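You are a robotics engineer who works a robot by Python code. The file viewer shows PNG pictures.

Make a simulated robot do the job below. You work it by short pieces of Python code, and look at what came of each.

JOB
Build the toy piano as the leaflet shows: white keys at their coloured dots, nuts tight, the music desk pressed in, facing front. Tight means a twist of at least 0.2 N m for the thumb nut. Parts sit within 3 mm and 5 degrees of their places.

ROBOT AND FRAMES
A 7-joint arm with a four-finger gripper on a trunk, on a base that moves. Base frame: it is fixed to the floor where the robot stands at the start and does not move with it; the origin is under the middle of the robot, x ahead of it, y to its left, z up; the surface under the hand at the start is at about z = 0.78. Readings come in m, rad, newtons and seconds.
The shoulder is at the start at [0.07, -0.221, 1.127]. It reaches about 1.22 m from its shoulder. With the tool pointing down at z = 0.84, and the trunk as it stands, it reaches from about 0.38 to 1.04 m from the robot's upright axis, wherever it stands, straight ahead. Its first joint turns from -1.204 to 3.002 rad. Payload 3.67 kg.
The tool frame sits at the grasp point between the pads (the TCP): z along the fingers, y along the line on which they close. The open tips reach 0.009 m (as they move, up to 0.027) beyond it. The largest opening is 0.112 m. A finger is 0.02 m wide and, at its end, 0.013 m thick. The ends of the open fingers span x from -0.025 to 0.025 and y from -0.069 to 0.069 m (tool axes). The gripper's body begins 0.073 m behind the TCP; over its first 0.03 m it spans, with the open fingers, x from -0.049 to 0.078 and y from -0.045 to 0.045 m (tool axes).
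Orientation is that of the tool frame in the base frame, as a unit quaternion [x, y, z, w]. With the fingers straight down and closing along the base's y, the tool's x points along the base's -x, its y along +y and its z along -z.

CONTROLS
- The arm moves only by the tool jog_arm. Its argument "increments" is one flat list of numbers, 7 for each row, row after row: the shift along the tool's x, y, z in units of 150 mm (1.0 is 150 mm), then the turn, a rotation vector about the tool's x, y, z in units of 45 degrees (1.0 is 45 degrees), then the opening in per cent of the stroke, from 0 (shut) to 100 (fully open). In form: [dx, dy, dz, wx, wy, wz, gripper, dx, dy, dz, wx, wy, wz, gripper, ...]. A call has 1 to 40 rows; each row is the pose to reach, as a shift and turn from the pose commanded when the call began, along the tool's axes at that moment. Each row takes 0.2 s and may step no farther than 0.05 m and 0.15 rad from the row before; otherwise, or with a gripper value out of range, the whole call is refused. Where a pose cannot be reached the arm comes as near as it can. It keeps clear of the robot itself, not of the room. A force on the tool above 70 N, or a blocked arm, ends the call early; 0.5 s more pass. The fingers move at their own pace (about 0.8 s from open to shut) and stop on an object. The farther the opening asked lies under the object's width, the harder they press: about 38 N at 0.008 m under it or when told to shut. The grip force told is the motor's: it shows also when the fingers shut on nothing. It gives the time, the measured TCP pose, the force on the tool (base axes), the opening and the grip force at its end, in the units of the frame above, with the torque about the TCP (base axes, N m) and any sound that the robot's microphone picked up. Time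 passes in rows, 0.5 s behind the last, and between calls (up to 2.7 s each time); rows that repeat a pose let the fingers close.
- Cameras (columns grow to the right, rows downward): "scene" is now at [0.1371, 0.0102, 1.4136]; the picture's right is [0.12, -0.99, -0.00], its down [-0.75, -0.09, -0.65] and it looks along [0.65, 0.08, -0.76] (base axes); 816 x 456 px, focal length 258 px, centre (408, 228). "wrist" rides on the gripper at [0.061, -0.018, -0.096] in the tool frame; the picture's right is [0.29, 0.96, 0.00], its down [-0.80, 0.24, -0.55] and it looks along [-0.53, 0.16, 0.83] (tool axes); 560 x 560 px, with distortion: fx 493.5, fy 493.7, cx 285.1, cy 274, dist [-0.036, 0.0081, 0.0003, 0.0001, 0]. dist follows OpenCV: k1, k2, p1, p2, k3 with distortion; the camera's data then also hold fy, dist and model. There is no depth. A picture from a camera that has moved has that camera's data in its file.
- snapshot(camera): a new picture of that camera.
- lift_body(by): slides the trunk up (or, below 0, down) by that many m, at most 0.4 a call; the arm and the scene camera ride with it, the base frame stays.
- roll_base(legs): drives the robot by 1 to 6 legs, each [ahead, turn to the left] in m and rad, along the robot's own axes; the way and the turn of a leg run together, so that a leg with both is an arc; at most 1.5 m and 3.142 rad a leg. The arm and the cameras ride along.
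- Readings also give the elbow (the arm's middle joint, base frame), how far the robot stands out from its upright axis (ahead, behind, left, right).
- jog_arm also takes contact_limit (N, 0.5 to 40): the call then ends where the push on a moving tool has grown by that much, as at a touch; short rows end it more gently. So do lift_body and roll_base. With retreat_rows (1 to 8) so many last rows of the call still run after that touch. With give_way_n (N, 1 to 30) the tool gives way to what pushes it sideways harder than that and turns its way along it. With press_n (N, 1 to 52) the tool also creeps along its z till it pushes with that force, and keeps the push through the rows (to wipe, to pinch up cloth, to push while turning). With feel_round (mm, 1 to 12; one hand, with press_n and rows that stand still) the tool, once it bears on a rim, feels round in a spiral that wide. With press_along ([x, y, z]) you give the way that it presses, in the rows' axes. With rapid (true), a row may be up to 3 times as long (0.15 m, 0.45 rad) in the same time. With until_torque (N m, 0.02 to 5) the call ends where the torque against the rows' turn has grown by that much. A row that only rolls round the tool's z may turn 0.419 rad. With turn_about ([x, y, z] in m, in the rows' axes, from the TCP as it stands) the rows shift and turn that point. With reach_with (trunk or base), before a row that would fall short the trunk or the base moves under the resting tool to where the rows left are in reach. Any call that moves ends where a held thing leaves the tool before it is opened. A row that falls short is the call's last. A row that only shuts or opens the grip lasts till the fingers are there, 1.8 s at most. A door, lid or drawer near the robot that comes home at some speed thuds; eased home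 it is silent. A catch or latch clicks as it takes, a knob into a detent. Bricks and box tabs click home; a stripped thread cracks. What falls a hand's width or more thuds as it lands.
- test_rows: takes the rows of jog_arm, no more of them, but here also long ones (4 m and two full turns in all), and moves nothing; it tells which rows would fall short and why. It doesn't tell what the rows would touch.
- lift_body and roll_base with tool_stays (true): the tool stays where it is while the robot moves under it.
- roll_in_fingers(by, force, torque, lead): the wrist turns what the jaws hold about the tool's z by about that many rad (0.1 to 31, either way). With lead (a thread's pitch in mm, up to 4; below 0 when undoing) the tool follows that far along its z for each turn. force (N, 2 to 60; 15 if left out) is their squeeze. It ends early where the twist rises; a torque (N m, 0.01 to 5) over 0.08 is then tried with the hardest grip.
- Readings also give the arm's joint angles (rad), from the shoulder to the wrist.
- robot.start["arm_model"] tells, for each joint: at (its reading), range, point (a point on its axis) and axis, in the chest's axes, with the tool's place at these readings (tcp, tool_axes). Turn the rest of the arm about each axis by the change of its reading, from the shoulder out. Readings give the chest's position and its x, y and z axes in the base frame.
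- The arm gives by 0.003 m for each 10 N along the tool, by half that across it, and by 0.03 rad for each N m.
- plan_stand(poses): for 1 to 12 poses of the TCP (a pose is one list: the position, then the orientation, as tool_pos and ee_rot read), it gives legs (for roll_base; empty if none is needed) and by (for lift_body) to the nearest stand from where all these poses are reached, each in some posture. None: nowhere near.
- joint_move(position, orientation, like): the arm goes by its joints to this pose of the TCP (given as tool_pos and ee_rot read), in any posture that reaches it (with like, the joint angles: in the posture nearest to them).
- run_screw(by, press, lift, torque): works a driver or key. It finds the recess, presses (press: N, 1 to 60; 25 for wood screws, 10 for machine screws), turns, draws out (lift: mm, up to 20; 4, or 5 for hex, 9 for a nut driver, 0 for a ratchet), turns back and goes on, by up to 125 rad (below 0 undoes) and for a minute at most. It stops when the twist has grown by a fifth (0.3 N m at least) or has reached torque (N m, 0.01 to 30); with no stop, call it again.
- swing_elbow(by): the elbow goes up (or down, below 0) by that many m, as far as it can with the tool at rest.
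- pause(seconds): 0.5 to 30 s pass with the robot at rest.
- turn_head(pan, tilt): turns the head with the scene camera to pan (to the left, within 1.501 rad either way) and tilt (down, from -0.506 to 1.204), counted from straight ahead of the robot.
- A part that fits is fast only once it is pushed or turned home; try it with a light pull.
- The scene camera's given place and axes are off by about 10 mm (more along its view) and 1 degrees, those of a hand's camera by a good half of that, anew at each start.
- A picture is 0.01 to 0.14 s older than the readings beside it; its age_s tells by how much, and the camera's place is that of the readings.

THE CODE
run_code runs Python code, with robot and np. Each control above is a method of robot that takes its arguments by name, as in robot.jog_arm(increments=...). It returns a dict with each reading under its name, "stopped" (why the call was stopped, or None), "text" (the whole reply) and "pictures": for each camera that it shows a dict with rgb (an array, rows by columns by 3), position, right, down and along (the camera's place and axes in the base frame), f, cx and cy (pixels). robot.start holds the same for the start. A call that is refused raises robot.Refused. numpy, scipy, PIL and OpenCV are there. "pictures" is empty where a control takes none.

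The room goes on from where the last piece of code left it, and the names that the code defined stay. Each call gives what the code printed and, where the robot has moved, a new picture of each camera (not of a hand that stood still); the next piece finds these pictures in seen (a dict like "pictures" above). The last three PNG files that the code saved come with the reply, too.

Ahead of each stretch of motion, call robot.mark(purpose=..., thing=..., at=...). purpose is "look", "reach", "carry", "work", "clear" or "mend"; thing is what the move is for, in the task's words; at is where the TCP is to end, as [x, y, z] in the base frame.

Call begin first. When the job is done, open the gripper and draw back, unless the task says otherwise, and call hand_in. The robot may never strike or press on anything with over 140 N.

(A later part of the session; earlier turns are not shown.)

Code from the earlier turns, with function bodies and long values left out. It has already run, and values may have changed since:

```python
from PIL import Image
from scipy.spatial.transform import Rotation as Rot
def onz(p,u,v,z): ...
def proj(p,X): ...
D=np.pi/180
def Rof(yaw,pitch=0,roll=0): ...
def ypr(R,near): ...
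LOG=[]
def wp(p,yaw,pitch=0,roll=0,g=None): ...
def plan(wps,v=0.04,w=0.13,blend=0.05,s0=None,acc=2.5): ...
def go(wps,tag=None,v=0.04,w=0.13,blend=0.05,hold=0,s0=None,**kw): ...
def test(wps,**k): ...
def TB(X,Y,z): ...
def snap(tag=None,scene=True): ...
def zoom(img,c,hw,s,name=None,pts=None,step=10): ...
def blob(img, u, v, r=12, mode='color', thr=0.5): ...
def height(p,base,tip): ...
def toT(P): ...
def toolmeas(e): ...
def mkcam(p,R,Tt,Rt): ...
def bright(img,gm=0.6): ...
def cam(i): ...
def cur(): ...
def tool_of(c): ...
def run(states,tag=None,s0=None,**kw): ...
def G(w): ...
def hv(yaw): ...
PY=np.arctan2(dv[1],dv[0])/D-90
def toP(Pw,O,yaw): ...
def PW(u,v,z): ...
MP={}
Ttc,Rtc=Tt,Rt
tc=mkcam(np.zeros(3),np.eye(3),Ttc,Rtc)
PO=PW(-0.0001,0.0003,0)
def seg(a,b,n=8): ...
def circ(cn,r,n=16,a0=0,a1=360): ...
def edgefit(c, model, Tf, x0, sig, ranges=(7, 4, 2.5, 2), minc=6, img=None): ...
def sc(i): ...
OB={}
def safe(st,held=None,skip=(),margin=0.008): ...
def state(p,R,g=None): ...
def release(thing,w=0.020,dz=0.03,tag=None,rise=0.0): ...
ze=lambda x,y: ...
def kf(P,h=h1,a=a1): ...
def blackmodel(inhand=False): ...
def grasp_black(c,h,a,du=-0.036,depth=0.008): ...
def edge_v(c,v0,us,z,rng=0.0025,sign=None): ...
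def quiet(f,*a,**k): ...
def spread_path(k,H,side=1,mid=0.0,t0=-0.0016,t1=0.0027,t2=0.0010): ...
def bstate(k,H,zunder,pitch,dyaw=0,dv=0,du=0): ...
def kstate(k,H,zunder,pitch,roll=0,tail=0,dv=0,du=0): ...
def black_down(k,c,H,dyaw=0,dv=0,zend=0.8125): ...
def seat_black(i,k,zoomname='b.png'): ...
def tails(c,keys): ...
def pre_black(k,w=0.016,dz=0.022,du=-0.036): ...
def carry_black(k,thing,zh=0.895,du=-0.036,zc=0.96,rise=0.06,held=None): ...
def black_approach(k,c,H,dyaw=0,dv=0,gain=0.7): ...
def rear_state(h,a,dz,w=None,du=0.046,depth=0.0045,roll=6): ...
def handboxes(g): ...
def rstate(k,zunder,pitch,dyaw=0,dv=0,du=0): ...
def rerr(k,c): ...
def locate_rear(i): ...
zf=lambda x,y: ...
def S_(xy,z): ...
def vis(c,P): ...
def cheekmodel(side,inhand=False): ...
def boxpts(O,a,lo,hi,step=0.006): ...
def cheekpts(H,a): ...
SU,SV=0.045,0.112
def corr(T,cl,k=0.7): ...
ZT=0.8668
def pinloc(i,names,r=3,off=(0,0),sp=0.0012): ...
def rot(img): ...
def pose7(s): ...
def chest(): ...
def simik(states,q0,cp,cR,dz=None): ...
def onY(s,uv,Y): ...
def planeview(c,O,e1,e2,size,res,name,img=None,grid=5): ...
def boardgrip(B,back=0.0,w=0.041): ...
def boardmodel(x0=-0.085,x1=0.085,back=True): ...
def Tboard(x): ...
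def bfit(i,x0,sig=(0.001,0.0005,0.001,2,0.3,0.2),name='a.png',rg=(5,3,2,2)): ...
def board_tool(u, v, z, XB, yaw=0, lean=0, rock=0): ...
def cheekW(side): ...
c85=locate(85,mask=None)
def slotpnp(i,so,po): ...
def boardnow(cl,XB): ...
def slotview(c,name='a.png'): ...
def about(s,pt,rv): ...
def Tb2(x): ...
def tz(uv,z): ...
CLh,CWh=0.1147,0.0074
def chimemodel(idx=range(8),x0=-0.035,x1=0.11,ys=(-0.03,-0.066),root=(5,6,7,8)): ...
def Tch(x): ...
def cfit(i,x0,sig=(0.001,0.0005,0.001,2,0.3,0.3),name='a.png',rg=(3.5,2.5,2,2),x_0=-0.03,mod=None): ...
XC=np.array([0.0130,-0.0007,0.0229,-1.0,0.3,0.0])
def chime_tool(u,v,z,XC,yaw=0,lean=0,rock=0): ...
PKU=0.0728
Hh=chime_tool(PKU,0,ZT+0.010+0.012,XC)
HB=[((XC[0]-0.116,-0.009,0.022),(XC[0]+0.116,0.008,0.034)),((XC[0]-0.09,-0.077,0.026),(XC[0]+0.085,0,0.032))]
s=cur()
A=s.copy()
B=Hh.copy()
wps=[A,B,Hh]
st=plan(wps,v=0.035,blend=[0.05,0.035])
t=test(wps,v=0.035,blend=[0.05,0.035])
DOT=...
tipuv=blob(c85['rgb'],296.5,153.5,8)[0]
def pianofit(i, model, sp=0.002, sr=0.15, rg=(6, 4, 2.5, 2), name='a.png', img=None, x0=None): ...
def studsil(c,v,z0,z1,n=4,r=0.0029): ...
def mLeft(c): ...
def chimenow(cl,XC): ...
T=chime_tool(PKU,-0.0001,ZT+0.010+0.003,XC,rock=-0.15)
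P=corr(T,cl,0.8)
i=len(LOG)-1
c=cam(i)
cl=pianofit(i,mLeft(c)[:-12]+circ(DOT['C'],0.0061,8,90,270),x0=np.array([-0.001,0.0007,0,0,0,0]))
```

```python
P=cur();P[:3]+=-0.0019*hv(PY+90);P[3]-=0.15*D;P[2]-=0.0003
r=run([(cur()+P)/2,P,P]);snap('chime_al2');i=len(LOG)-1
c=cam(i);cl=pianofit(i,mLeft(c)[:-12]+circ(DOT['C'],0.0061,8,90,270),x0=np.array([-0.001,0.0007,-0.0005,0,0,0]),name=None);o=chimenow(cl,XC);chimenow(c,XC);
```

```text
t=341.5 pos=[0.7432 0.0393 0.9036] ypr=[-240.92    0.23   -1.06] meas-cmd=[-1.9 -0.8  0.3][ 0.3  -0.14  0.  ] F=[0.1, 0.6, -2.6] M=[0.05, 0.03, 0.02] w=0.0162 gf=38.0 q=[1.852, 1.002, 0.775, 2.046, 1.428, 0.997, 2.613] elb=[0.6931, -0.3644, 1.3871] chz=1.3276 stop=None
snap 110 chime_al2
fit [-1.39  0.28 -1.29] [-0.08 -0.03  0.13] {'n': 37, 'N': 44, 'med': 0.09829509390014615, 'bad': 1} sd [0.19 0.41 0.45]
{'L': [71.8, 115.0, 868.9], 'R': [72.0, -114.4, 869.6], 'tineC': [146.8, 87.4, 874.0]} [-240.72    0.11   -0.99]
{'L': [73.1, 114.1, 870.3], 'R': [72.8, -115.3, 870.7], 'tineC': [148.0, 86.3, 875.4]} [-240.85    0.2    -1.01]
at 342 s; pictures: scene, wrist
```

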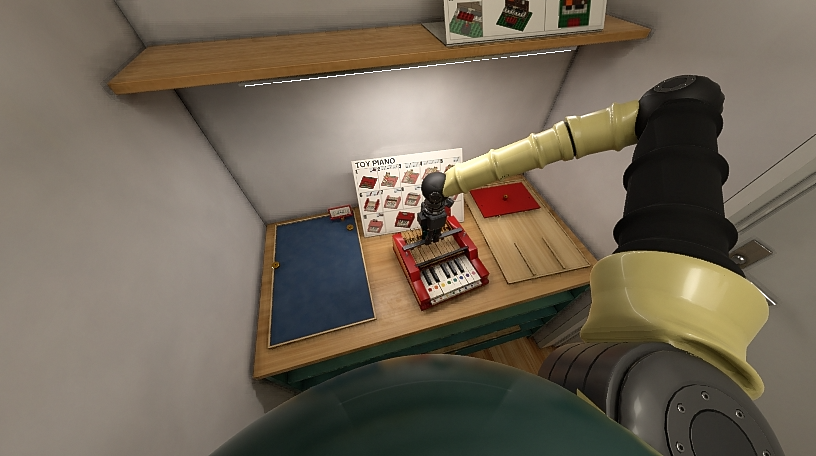

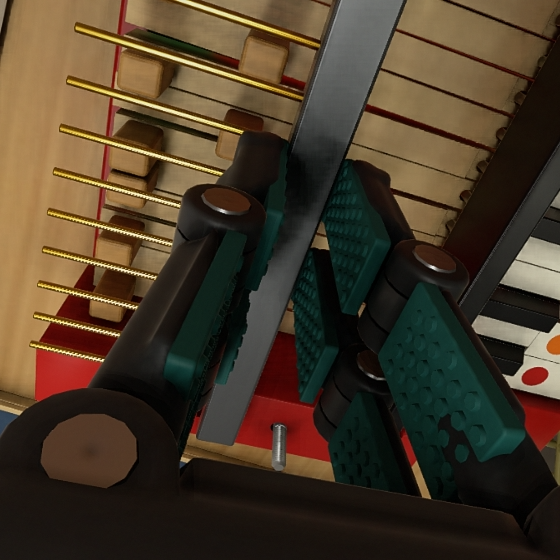

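```python
A=cur();A[:3]+=0.0008*hv(PY)-0.0002*hv(PY+90);A[2]-=0.0005
P=A.copy();P[2]-=0.0135
st=np.vstack([[A,A],plan([P],v=0.003,acc=1.5,s0=A)])
r=run(st,contact_limit=4);snap('chime_in');i=len(LOG)-1
c=cam(i);cl=pianofit(i,mLeft(c)[:-12],x0=np.array([-0.001,0.0005,-0.0005,0,0,0]));o=chimenow(cl,XC);chimenow(c,XC);
```

```text
t=343.2 pos=[0.7456 0.0404 0.9001] ypr=[-240.93   -0.34   -1.  ] meas-cmd=[-0.3  0.1 10.8][ 0.3  -0.71  0.06] F=[-1.1, -0.2, -2.6] M=[0.01, 0.04, 0.03] w=0.0162 gf=38.2 q=[1.848, 0.995, 0.771, 2.042, 1.422, 0.997, 2.618] elb=[0.6906, -0.3601, 1.3833] chz=1.3276 stop=stopped in row 6: the force on the tool changed by as much as was asked; the commanded pose now lies on the row's line, as far along as the tool got
   > stopped in row 6: the force on the tool changed by as much as was asked; the commanded pose now lies on the row's line, as far along as the tool got
snap 111 chime_in
fit [-0.37  1.55 -0.34] [-0.   -0.    1.39] {'n': 31, 'N': 36, 'med': 0.16798075999603423, 'bad': 3} sd [0.71 0.58 0.82]
{'L': [72.6, 115.7, 865.6], 'R': [77.9, -113.7, 868.1], 'tineC': [148.2, 89.8, 870.8]} [-239.46   -0.34   -0.97]
{'L': [74.6, 114.1, 865.9], 'R': [74.3, -115.3, 868.4], 'tineC': [149.5, 86.4, 871.2]} [-240.85   -0.33   -0.97]
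at 343 s; pictures: scene, wrist, a.png
```

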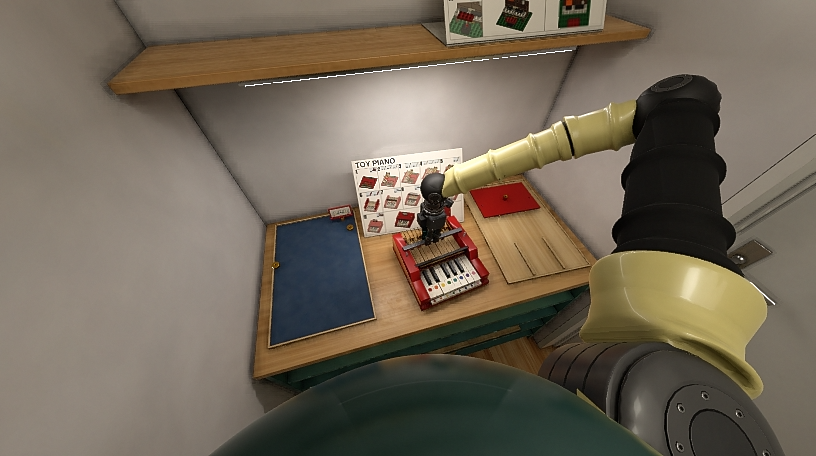

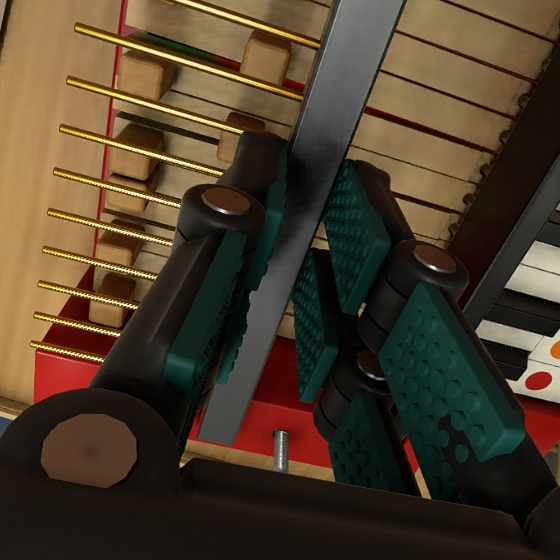

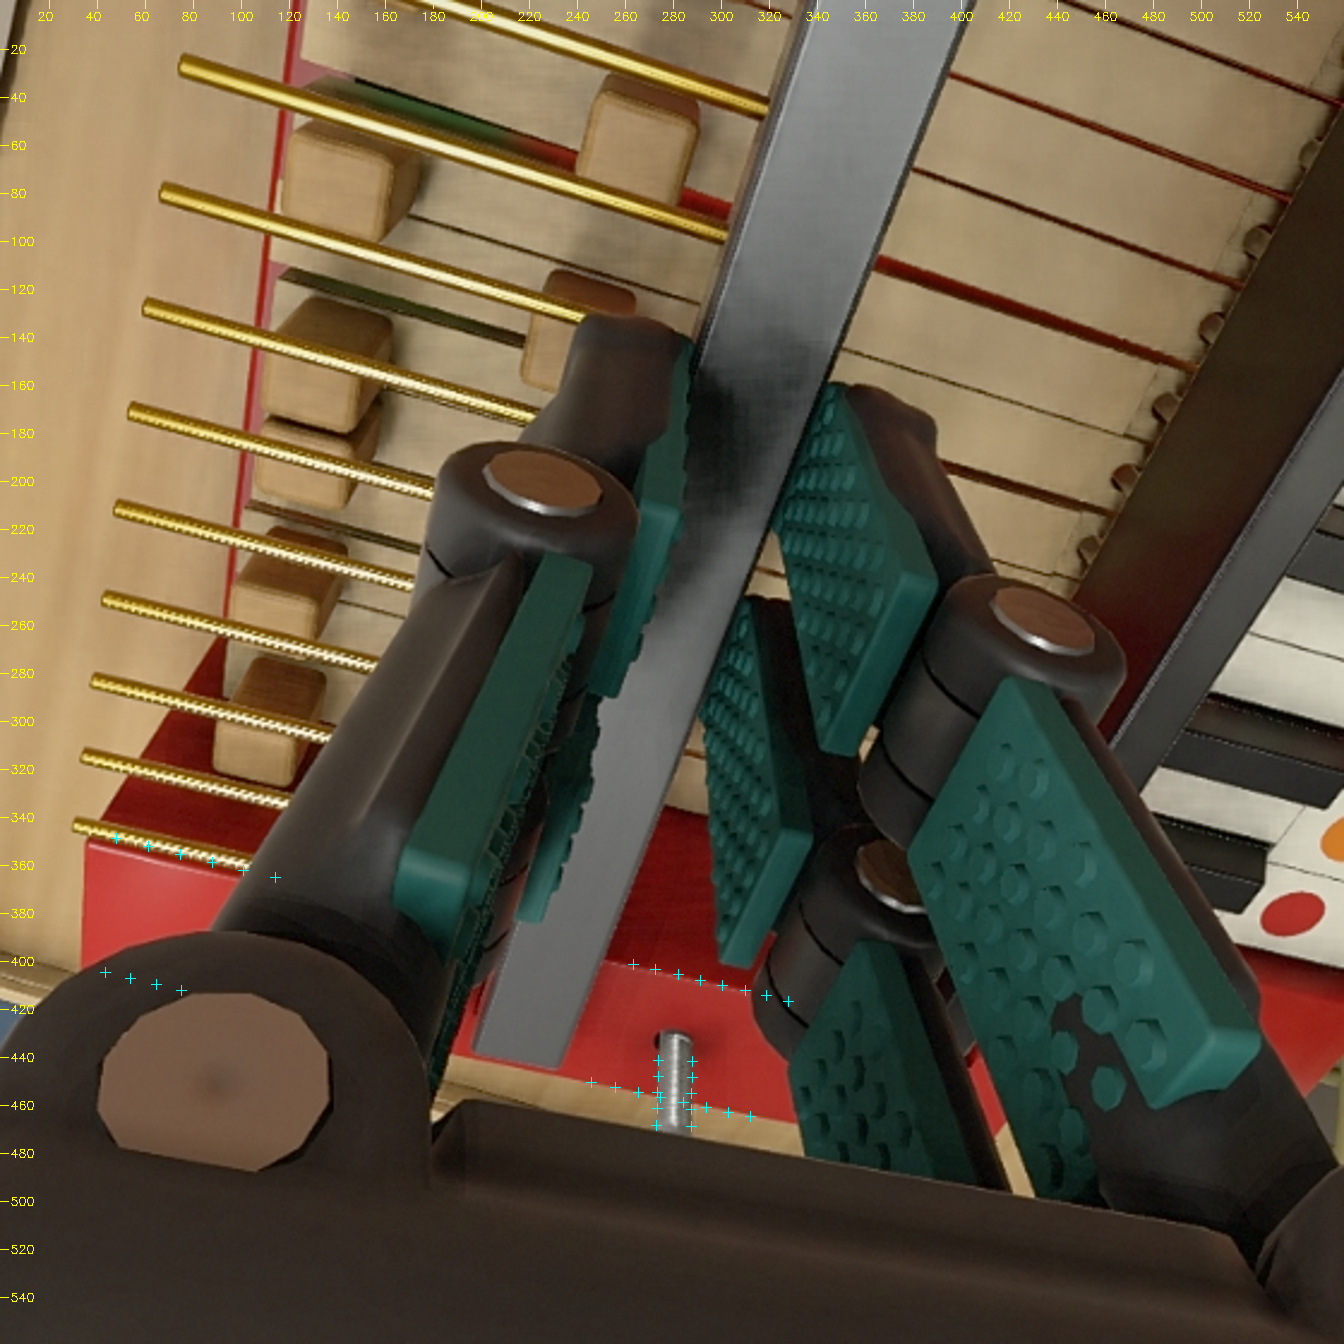

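```python
def mLeft2(c,ub=None):
    m=seg((0.030,0.0955,ZT),(0.058,0.0955,ZT),8)+seg((0.025,0.1278,ZT),(0.056,0.1278,ZT),8)+seg((0.139,0.1278,ZT),(0.146,0.1278,ZT),3)+studsil(c,SV,0.870,0.882,5)+circ(DOT['C'],0.0061,10,60,300)+seg((-0.095,0.0955,0.834),(-0.06,0.0955,0.834),0)
    return m
for i in(108,110,111):
    c=cam(i);cl=pianofit(i,mLeft2(c),x0=np.array([-0.001,0.0005,-0.0005,0,0,0]),rg=(4,3,2,2),name='a.png');chimenow(cl,XC)
    # back edge of the base (red against the table)
    I=cl['rgb'].astype(float);red=I[...,0]-1.25*I[...,1];pts=[]
    for row in(10,60,105,150,190,228):
        q=proj(cl,[PW(0.1475,v,0.8012) for v in np.linspace(-0.08,0.09,60)]);u0=np.interp(row,q[:,1],q[:,0])
        xs=np.arange(int(u0)-12,int(u0)+8);pr=red[row-1:row+2,xs].mean(0);g=np.diff(pr);j=g.argmax();w=np.clip(g[max(0,j-2):j+3],0,None)
        pts.append(toP(onz(cl,(w*(xs[max(0,j-2):j+3][:len(w)]+0.5)).sum()/w.sum(),row,0.8012),PO,PY))
    pts=np.array(pts);print(np.round(pts[:,:2]*1000,1).tolist(),'slope deg',np.polyfit(pts[:,1],pts[:,0],1)[0]/D)
```

```text
fit [-2.02  1.32 -0.86] [ 0.02 -0.05  0.03] {'n': 37, 'N': 39, 'med': 0.09139414735182035, 'bad': 2} sd [0.18 0.39 0.42]
{'L': [70.5, 114.7, 876.6], 'R': [71.7, -114.7, 877.1], 'tineC': [145.6, 87.4, 881.6]} [-240.48    0.17   -0.98]
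[[147.9, -15.9], [147.9, 3.2], [147.9, 22.2], [147.9, 43.1], [147.9, 63.5], [148.1, 84.8]] slope deg 0.06469709977200909
fit [-1.44  0.04 -1.22] [-0.1  -0.02  0.01] {'n': 35, 'N': 39, 'med': 0.08108498143398447, 'bad': 2} sd [0.18 0.38 0.39]
{'L': [71.8, 114.8, 868.9], 'R': [71.6, -114.6, 869.7], 'tineC': [146.8, 87.0, 874.0]} [-240.84    0.1    -0.98]
[[147.9, -17.3], [147.9, 1.1], [147.9, 19.4], [147.9, 39.4], [147.9, 59.1], [148.1, 79.6]] slope deg 0.0838465826325729
fit [-2.07 -0.25 -0.28] [-0.    0.01  0.  ] {'n': 35, 'N': 39, 'med': 0.07175733176761095, 'bad': 2} sd [0.18 0.37 0.39]
{'L': [72.6, 114.9, 865.6], 'R': [72.4, -114.5, 868.2], 'tineC': [147.6, 87.2, 870.9]} [-240.85   -0.33   -0.96]
[[147.9, -18.1], [147.9, 0.1], [148.0, 18.1], [147.9, 37.8], [147.9, 57.1], [148.1, 77.3]] slope deg 0.08271690644502197
at 343 s; pictures: a.png
```

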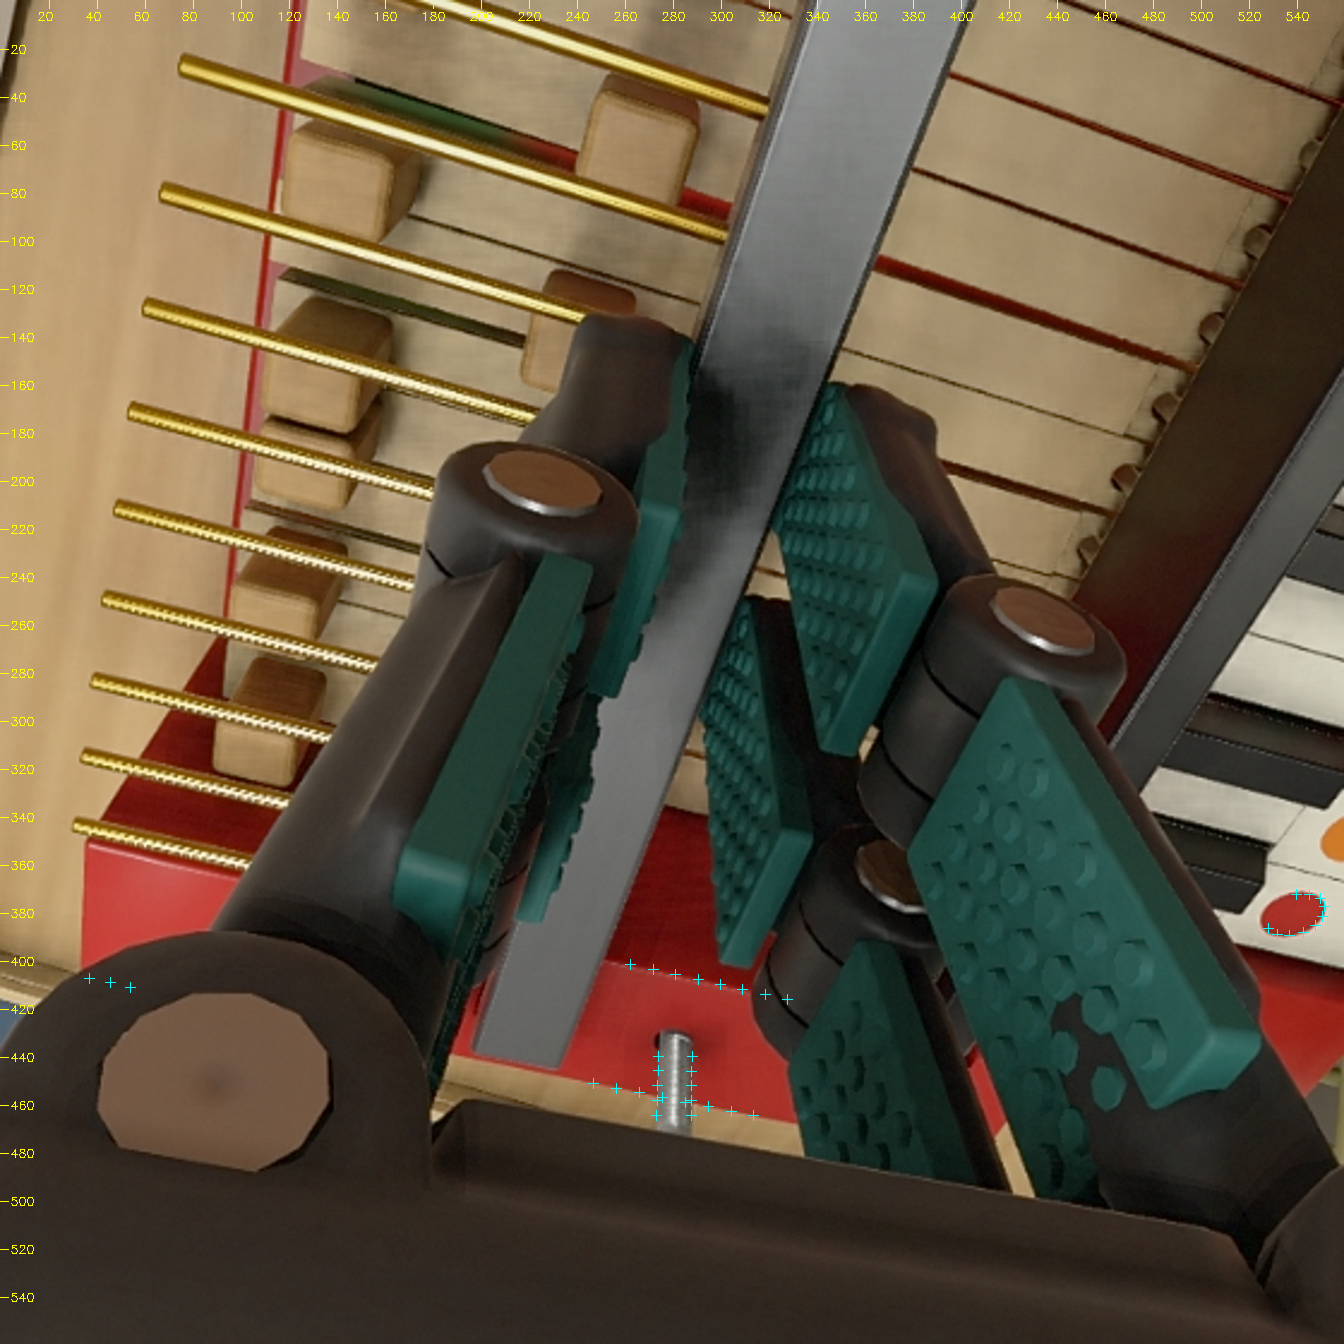

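```python
m=seg((-0.03,CWh,-0.0003),(0.0,CWh,-0.0003),8)+seg((0.07,CWh,-0.0003),(0.11,CWh,-0.0003),8)+seg((CLh,-0.006,-0.0003),(CLh,0.006,-0.0003),6)
for i in(107,110,111):
    ch=dict(tc,rgb=LOG[i]['wrist']['rgb']);x,inf=edgefit(ch,m,Tch,XC,[0.001,0.001,0.0001,0.01,0.01,0.5],ranges=(3,2,2));print(x.round(4),inf['med'])
s=cur();p,R=tool_of(cl);off=s[:3]-p
A=about(s,PW(PKU,0.11,ZT)+off,[0,0,0.2*D]);A[:3]+=0.0004*hv(PY+90);A[2]-=0.0005
P=A.copy();P[2]-=0.011
st=np.vstack([[A,A],plan([P],v=0.003,acc=1.5,s0=A)])
r=run(st,contact_limit=5);snap('chime_in');i=len(LOG)-1
c=cam(i);cl=pianofit(i,mLeft2(c),x0=np.array([-0.0015,0.0,-0.0005,0,0,0]),rg=(4,3,2,2));o=chimenow(cl,XC);chimenow(c,XC);
```

```text
[ 0.0125 -0.0008  0.0229 -0.9999  0.2999 -0.3815] 0.12755048581825357
[ 0.0125 -0.0002  0.0229 -0.9999  0.2999 -0.0851] 0.11470223713290231
[ 0.0113 -0.0008  0.0229 -1.      0.2998 -0.43  ] 0.15090455315936419
t=345.0 pos=[0.7451 0.041  0.8906] ypr=[-240.83   -0.09   -0.98] meas-cmd=[-0.6  0.1  2. ][-0.1   0.25  0.02] F=[-1.2, 1.1, 0.5] M=[-0.37, -0.11, -0.03] w=0.0162 gf=37.8 q=[1.833, 0.988, 0.768, 2.032, 1.414, 0.979, 2.618] elb=[0.6956, -0.3588, 1.3804] chz=1.3276 stop=None
snap 112 chime_in
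fit [-1.43 -0.98 -0.12] [-0.01 -0.05  0.08] {'n': 21, 'N': 39, 'med': 0.13341042234762043, 'bad': 4} sd [0.31 0.52 0.48]
{'L': [73.3, 114.4, 856.5], 'R': [74.0, -115.0, 858.3], 'tineC': [148.4, 86.9, 861.7]} [-240.63   -0.15   -1.05]
{'L': [75.2, 114.5, 856.6], 'R': [75.5, -114.9, 858.3], 'tineC': [150.2, 87.0, 861.9]} [-240.7    -0.12   -1.02]
at 345 s; pictures: scene, wrist, a.png
```

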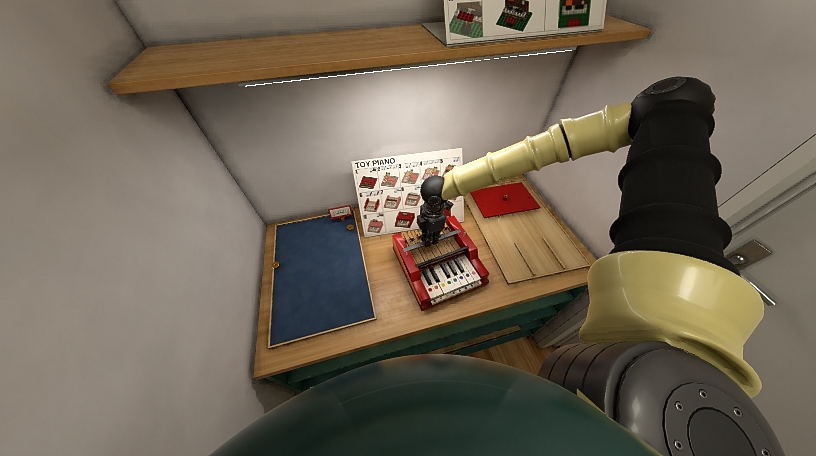

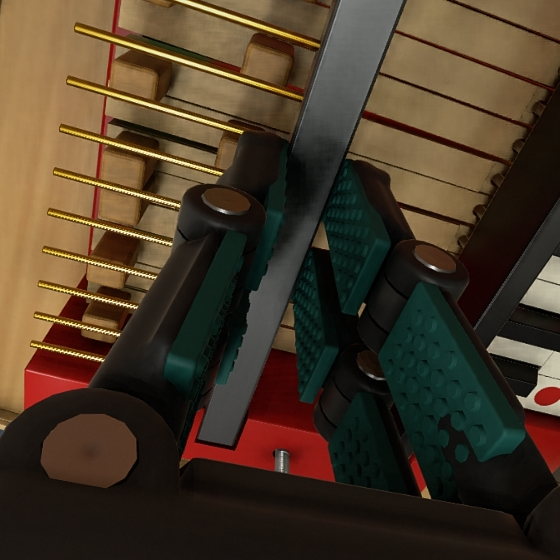

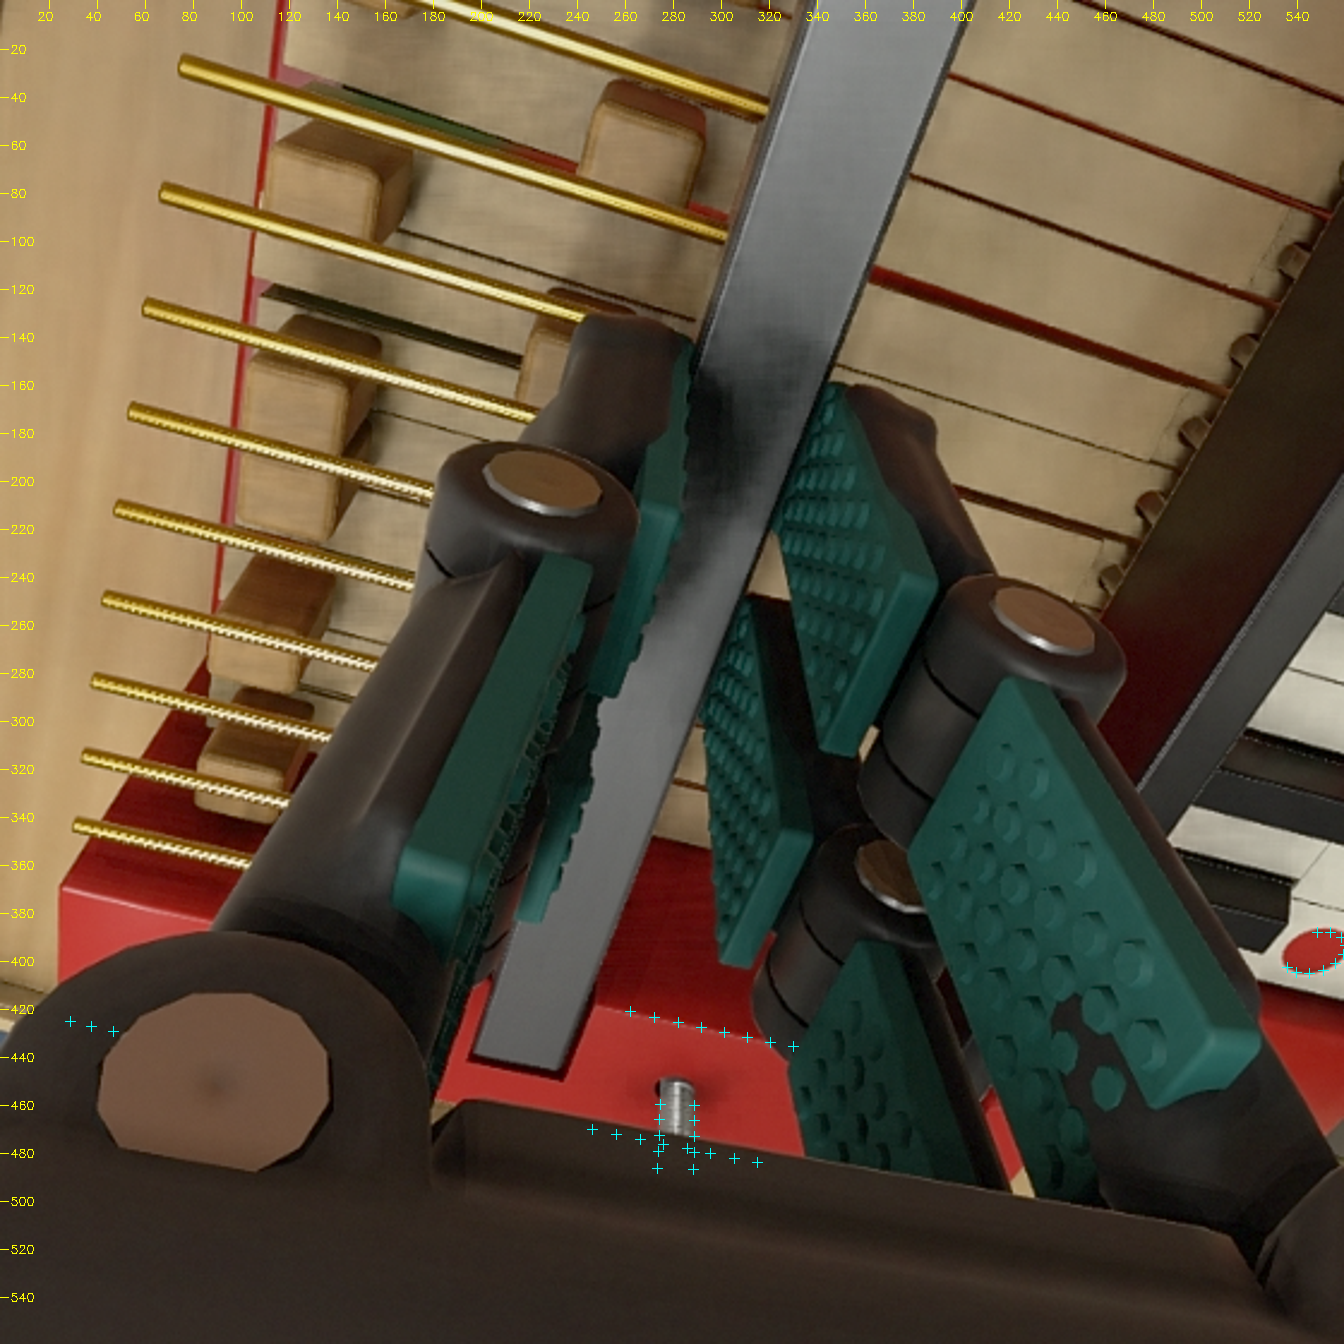

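```python
e=release("chime bar",w=0.024,dz=0.06,rise=0.0005);i=len(LOG)-1
c=cam(i)
zoom(bright(c['rgb'],0.7),(280,280),280,2.4,'a.png',step=20)
zoom(LOG[i]['scene']['rgb'],(445,255),(55,52),11,'b.png',step=10)
c86=cam(86);c3=cam(3)
zoom(bright(c86['rgb'],0.7),(525,265),(35,40),10,'c.png',step=10)
s=sc(len(LOG)-1)
zoom(LOG[i]['scene']['rgb'],(505,198),(45,28),14,step=10);
```

```text
t=347.8 pos=[0.7459 0.0403 0.9509] ypr=[-240.83    0.13   -1.12] meas-cmd=[ 0.2 -0.6  1.8][-0.1   0.47 -0.12] F=[-0.3, 0.9, 0.2] M=[-0.04, -0.01, -0.01] w=0.0239 gf=0.0 q=[1.932, 1.028, 0.78, 2.08, 1.484, 1.054, 2.585] elb=[0.6815, -0.3785, 1.4056] chz=1.3276 stop=None
snap 113 released
at 348 s; pictures: scene, wrist, a.png, b.png, c.png
```

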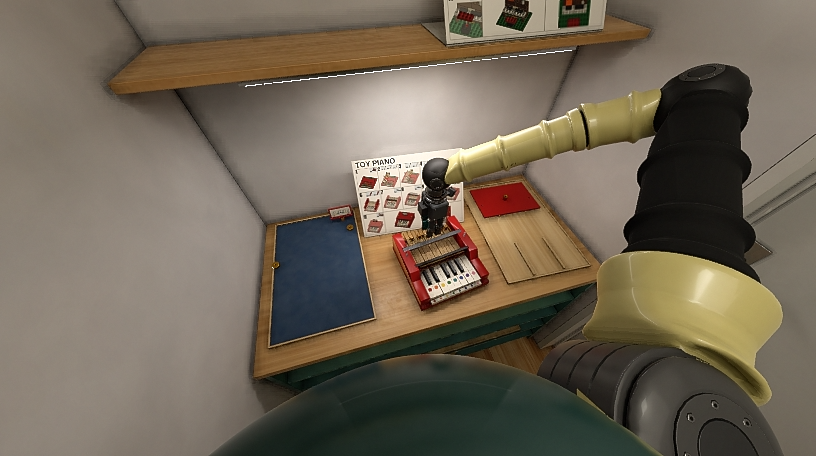

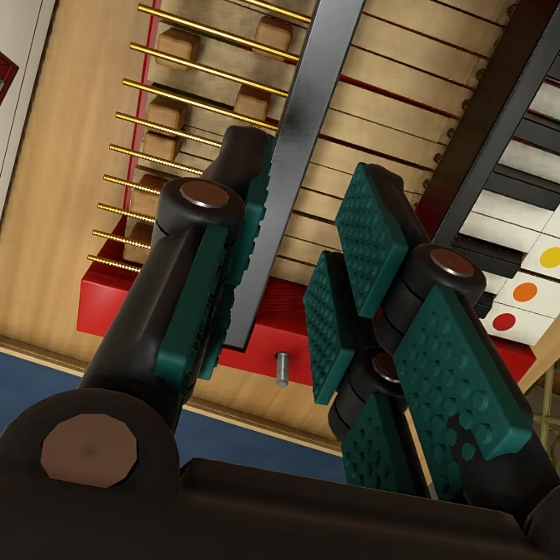

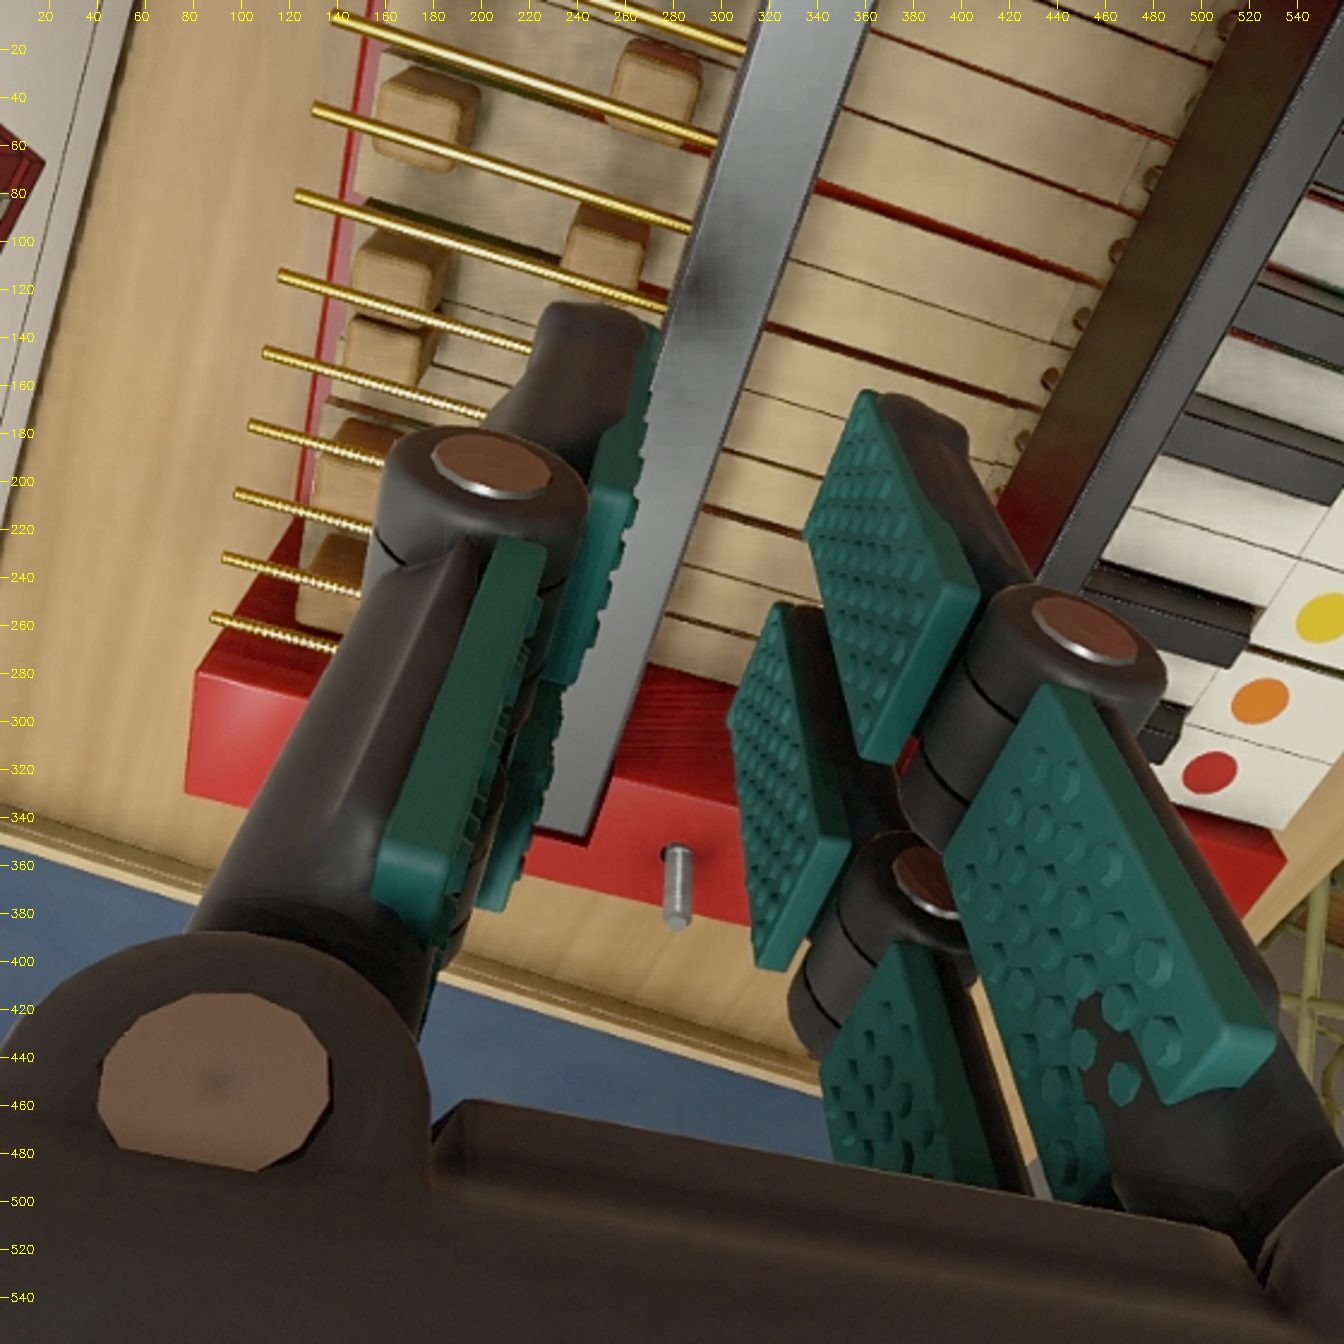

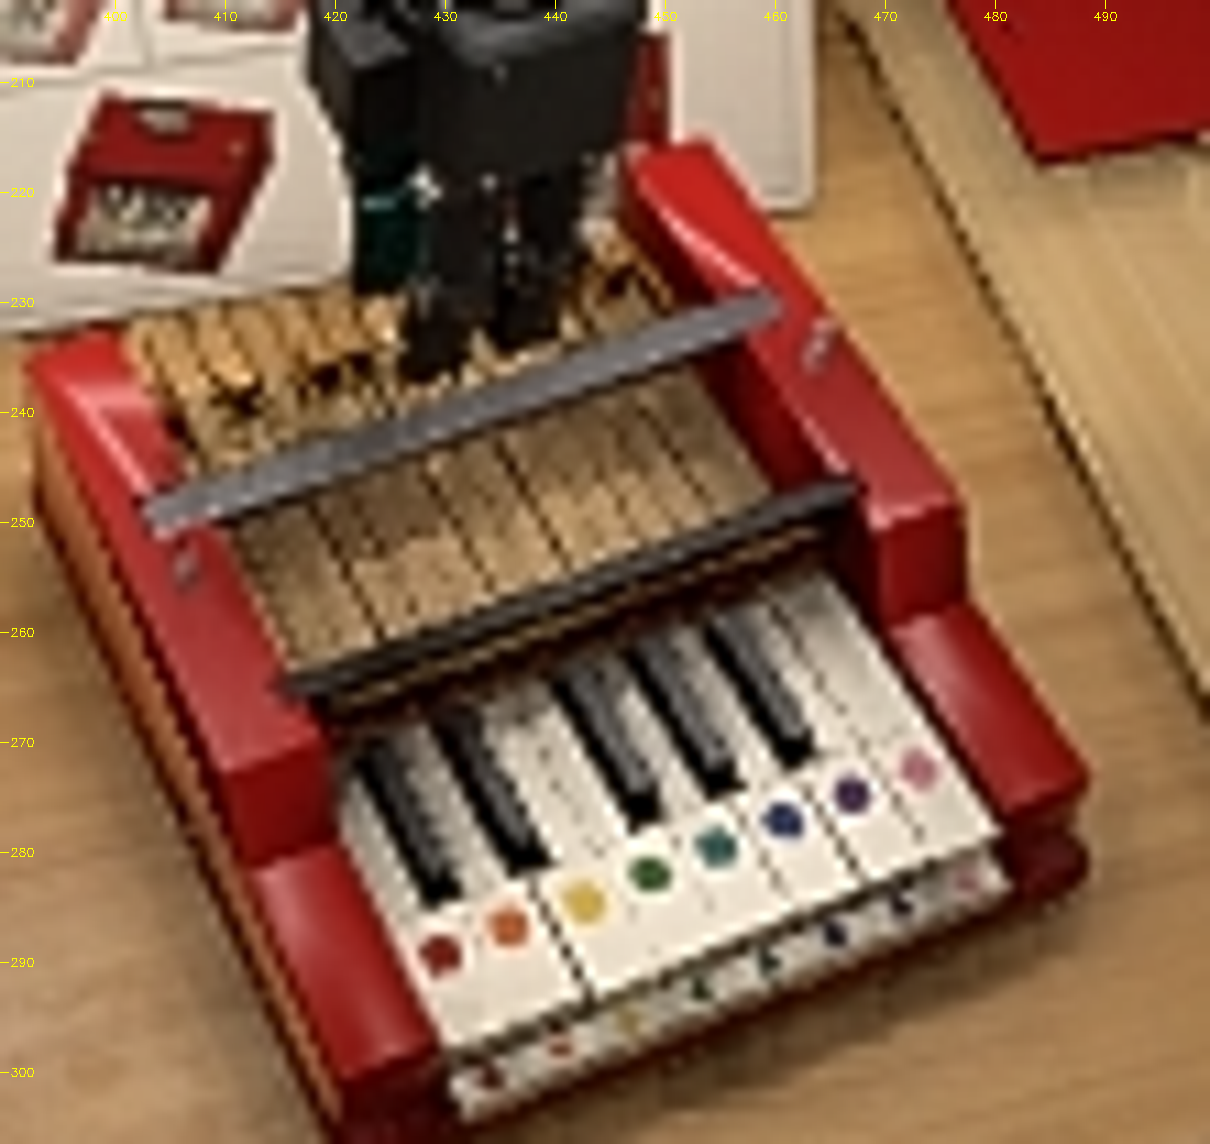

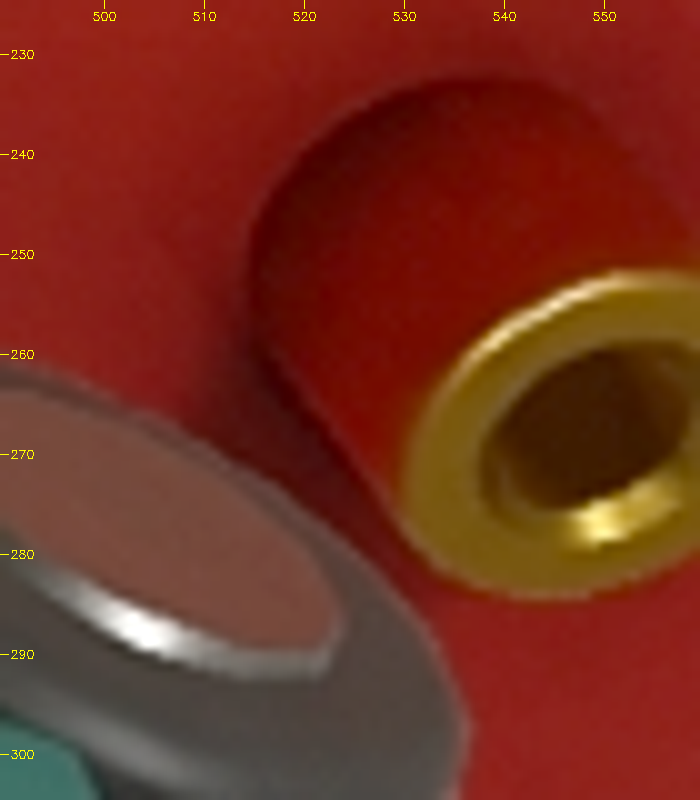

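```python
OB['chimeP']=boxpts(PW(PKU,0,ZT),PY,(-0.008,-0.115,-0.01),(0.075,0.115,0),0.01)
s_=sc(113)
print('socket',toT(onz(c86,548.5,268,0.821)),toT(onz(c86,534,250,0.803)),toT(height(c86,onz(c86,534,250,0.803),(548.5,268))))
print('front edge',[toT(onz(c86,*q,0.803)).round(4) for q in[(294,396),(470,3)]])
LS=TB(0.903,-0.652,0.803)
pts=[LS,LS+[0,0,0.018]]+[LS+a*hv(19)+b*hv(109) for a,b in[(-0.018,0.112),(-0.018,-0.112),(-0.085,0.128),(-0.085,-0.128),(-0.085,0)]]
M45=bright(LOG[91]['wrist']['rgb'],0.8).copy()
ims=[]
for dx,dy,z in[(-0.03,0.0,0.95),(-0.02,0.01,0.97),(-0.04,0.01,0.97)]:
    s=wp(np.r_[(LS+dx*hv(19)+dy*hv(109))[:2],z],-161);cc=mkcam(s[:3],Rof(*s[3:6]),Ttc,Rtc)
    ims.append(zoom(M45,(280,280),280,1,pts=proj(cc,pts),step=100));print(proj(cc,pts).round().tolist())
Image.fromarray(np.hstack(ims)).save('a.png')
```

```text
socket [ 0.8901 -0.6387  0.821 ] [ 0.892  -0.6397  0.803 ] [ 0.892  -0.6397  0.8187]
front edge [array([ 0.8082, -0.7663,  0.803 ]), array([ 0.8134, -0.5526,  0.803 ])]
[[306.0, 53.0], [307.0, 60.0], [62.0, 18.0], [495.0, 155.0], [23.0, 144.0], [461.0, 264.0], [258.0, 208.0]]
[[316.0, 72.0], [319.0, 79.0], [96.0, 40.0], [489.0, 163.0], [56.0, 153.0], [458.0, 263.0], [271.0, 212.0]]
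[[329.0, 32.0], [333.0, 37.0], [100.0, -3.0], [506.0, 131.0], [58.0, 120.0], [473.0, 238.0], [280.0, 182.0]]
at 348 s; pictures: a.png
```

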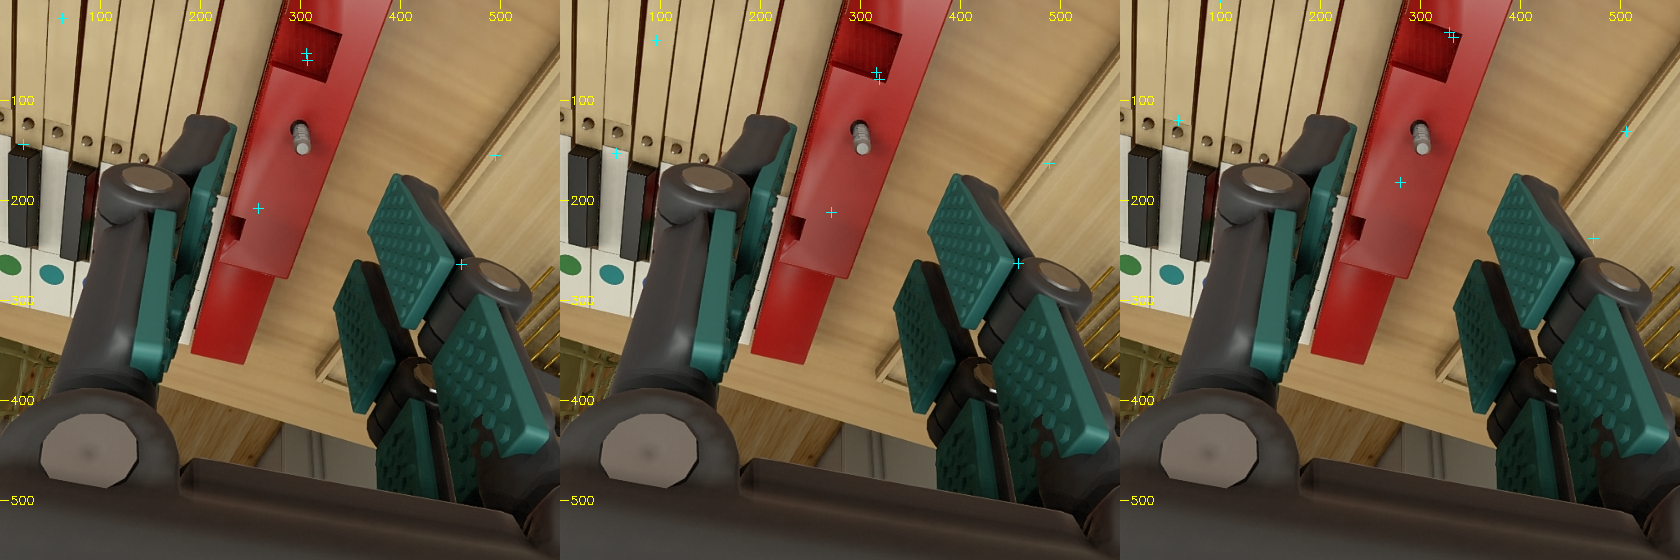

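```python
LS=TB(0.892,-0.640,0.803);LA=19.6
Ph=wp(np.r_[(LS-0.022*hv(LA)+0.005*hv(LA+90))[:2],0.957],LA-180,0,0,G(0.032))
A=wp(TB(0.735,-0.52,0.96),-195,0,0,G(0.030))
wps=[A,Ph];st=plan(wps,v=0.045,blend=0.12);safe(st,margin=0.02);t=test(wps,v=0.045,blend=0.12);assert 'every row' in t['text']
robot.mark(purpose="reach",thing="lid",at=list(LS+[0,0,0.029]))
r=run(st);snap('lid_hi');i=len(LOG)-1
c=cam(i)
zoom(bright(c['rgb'],0.6),(280,280),280,2.4,'a.png',step=20);
```

```text
clearance {'studs': 0.035, 'hammers': 0.076, 'wallB': 0.074, 'cheekLp': 0.08, 'cheekRp': 0.058, 'board': 0.067, 'chimeP': 0.055}
14 every row is in reach
t=352.0 pos=[ 1.0384 -0.281   0.9555] ypr=[-160.3    -0.14   -0.79] meas-cmd=[-1.3 -0.5 -1.5][ 0.1  -0.14 -0.79] F=[-0.3, 0.1, 0.7] M=[-0.02, -0.01, 0.01] w=0.0323 gf=0.1 q=[1.925, 1.229, 0.77, 1.34, 1.808, 1.145, 0.19] elb=[0.6296, -0.4634, 1.3746] chz=1.3299 stop=None
snap 114 lid_hi
at 352 s; pictures: scene, wrist, a.png
```

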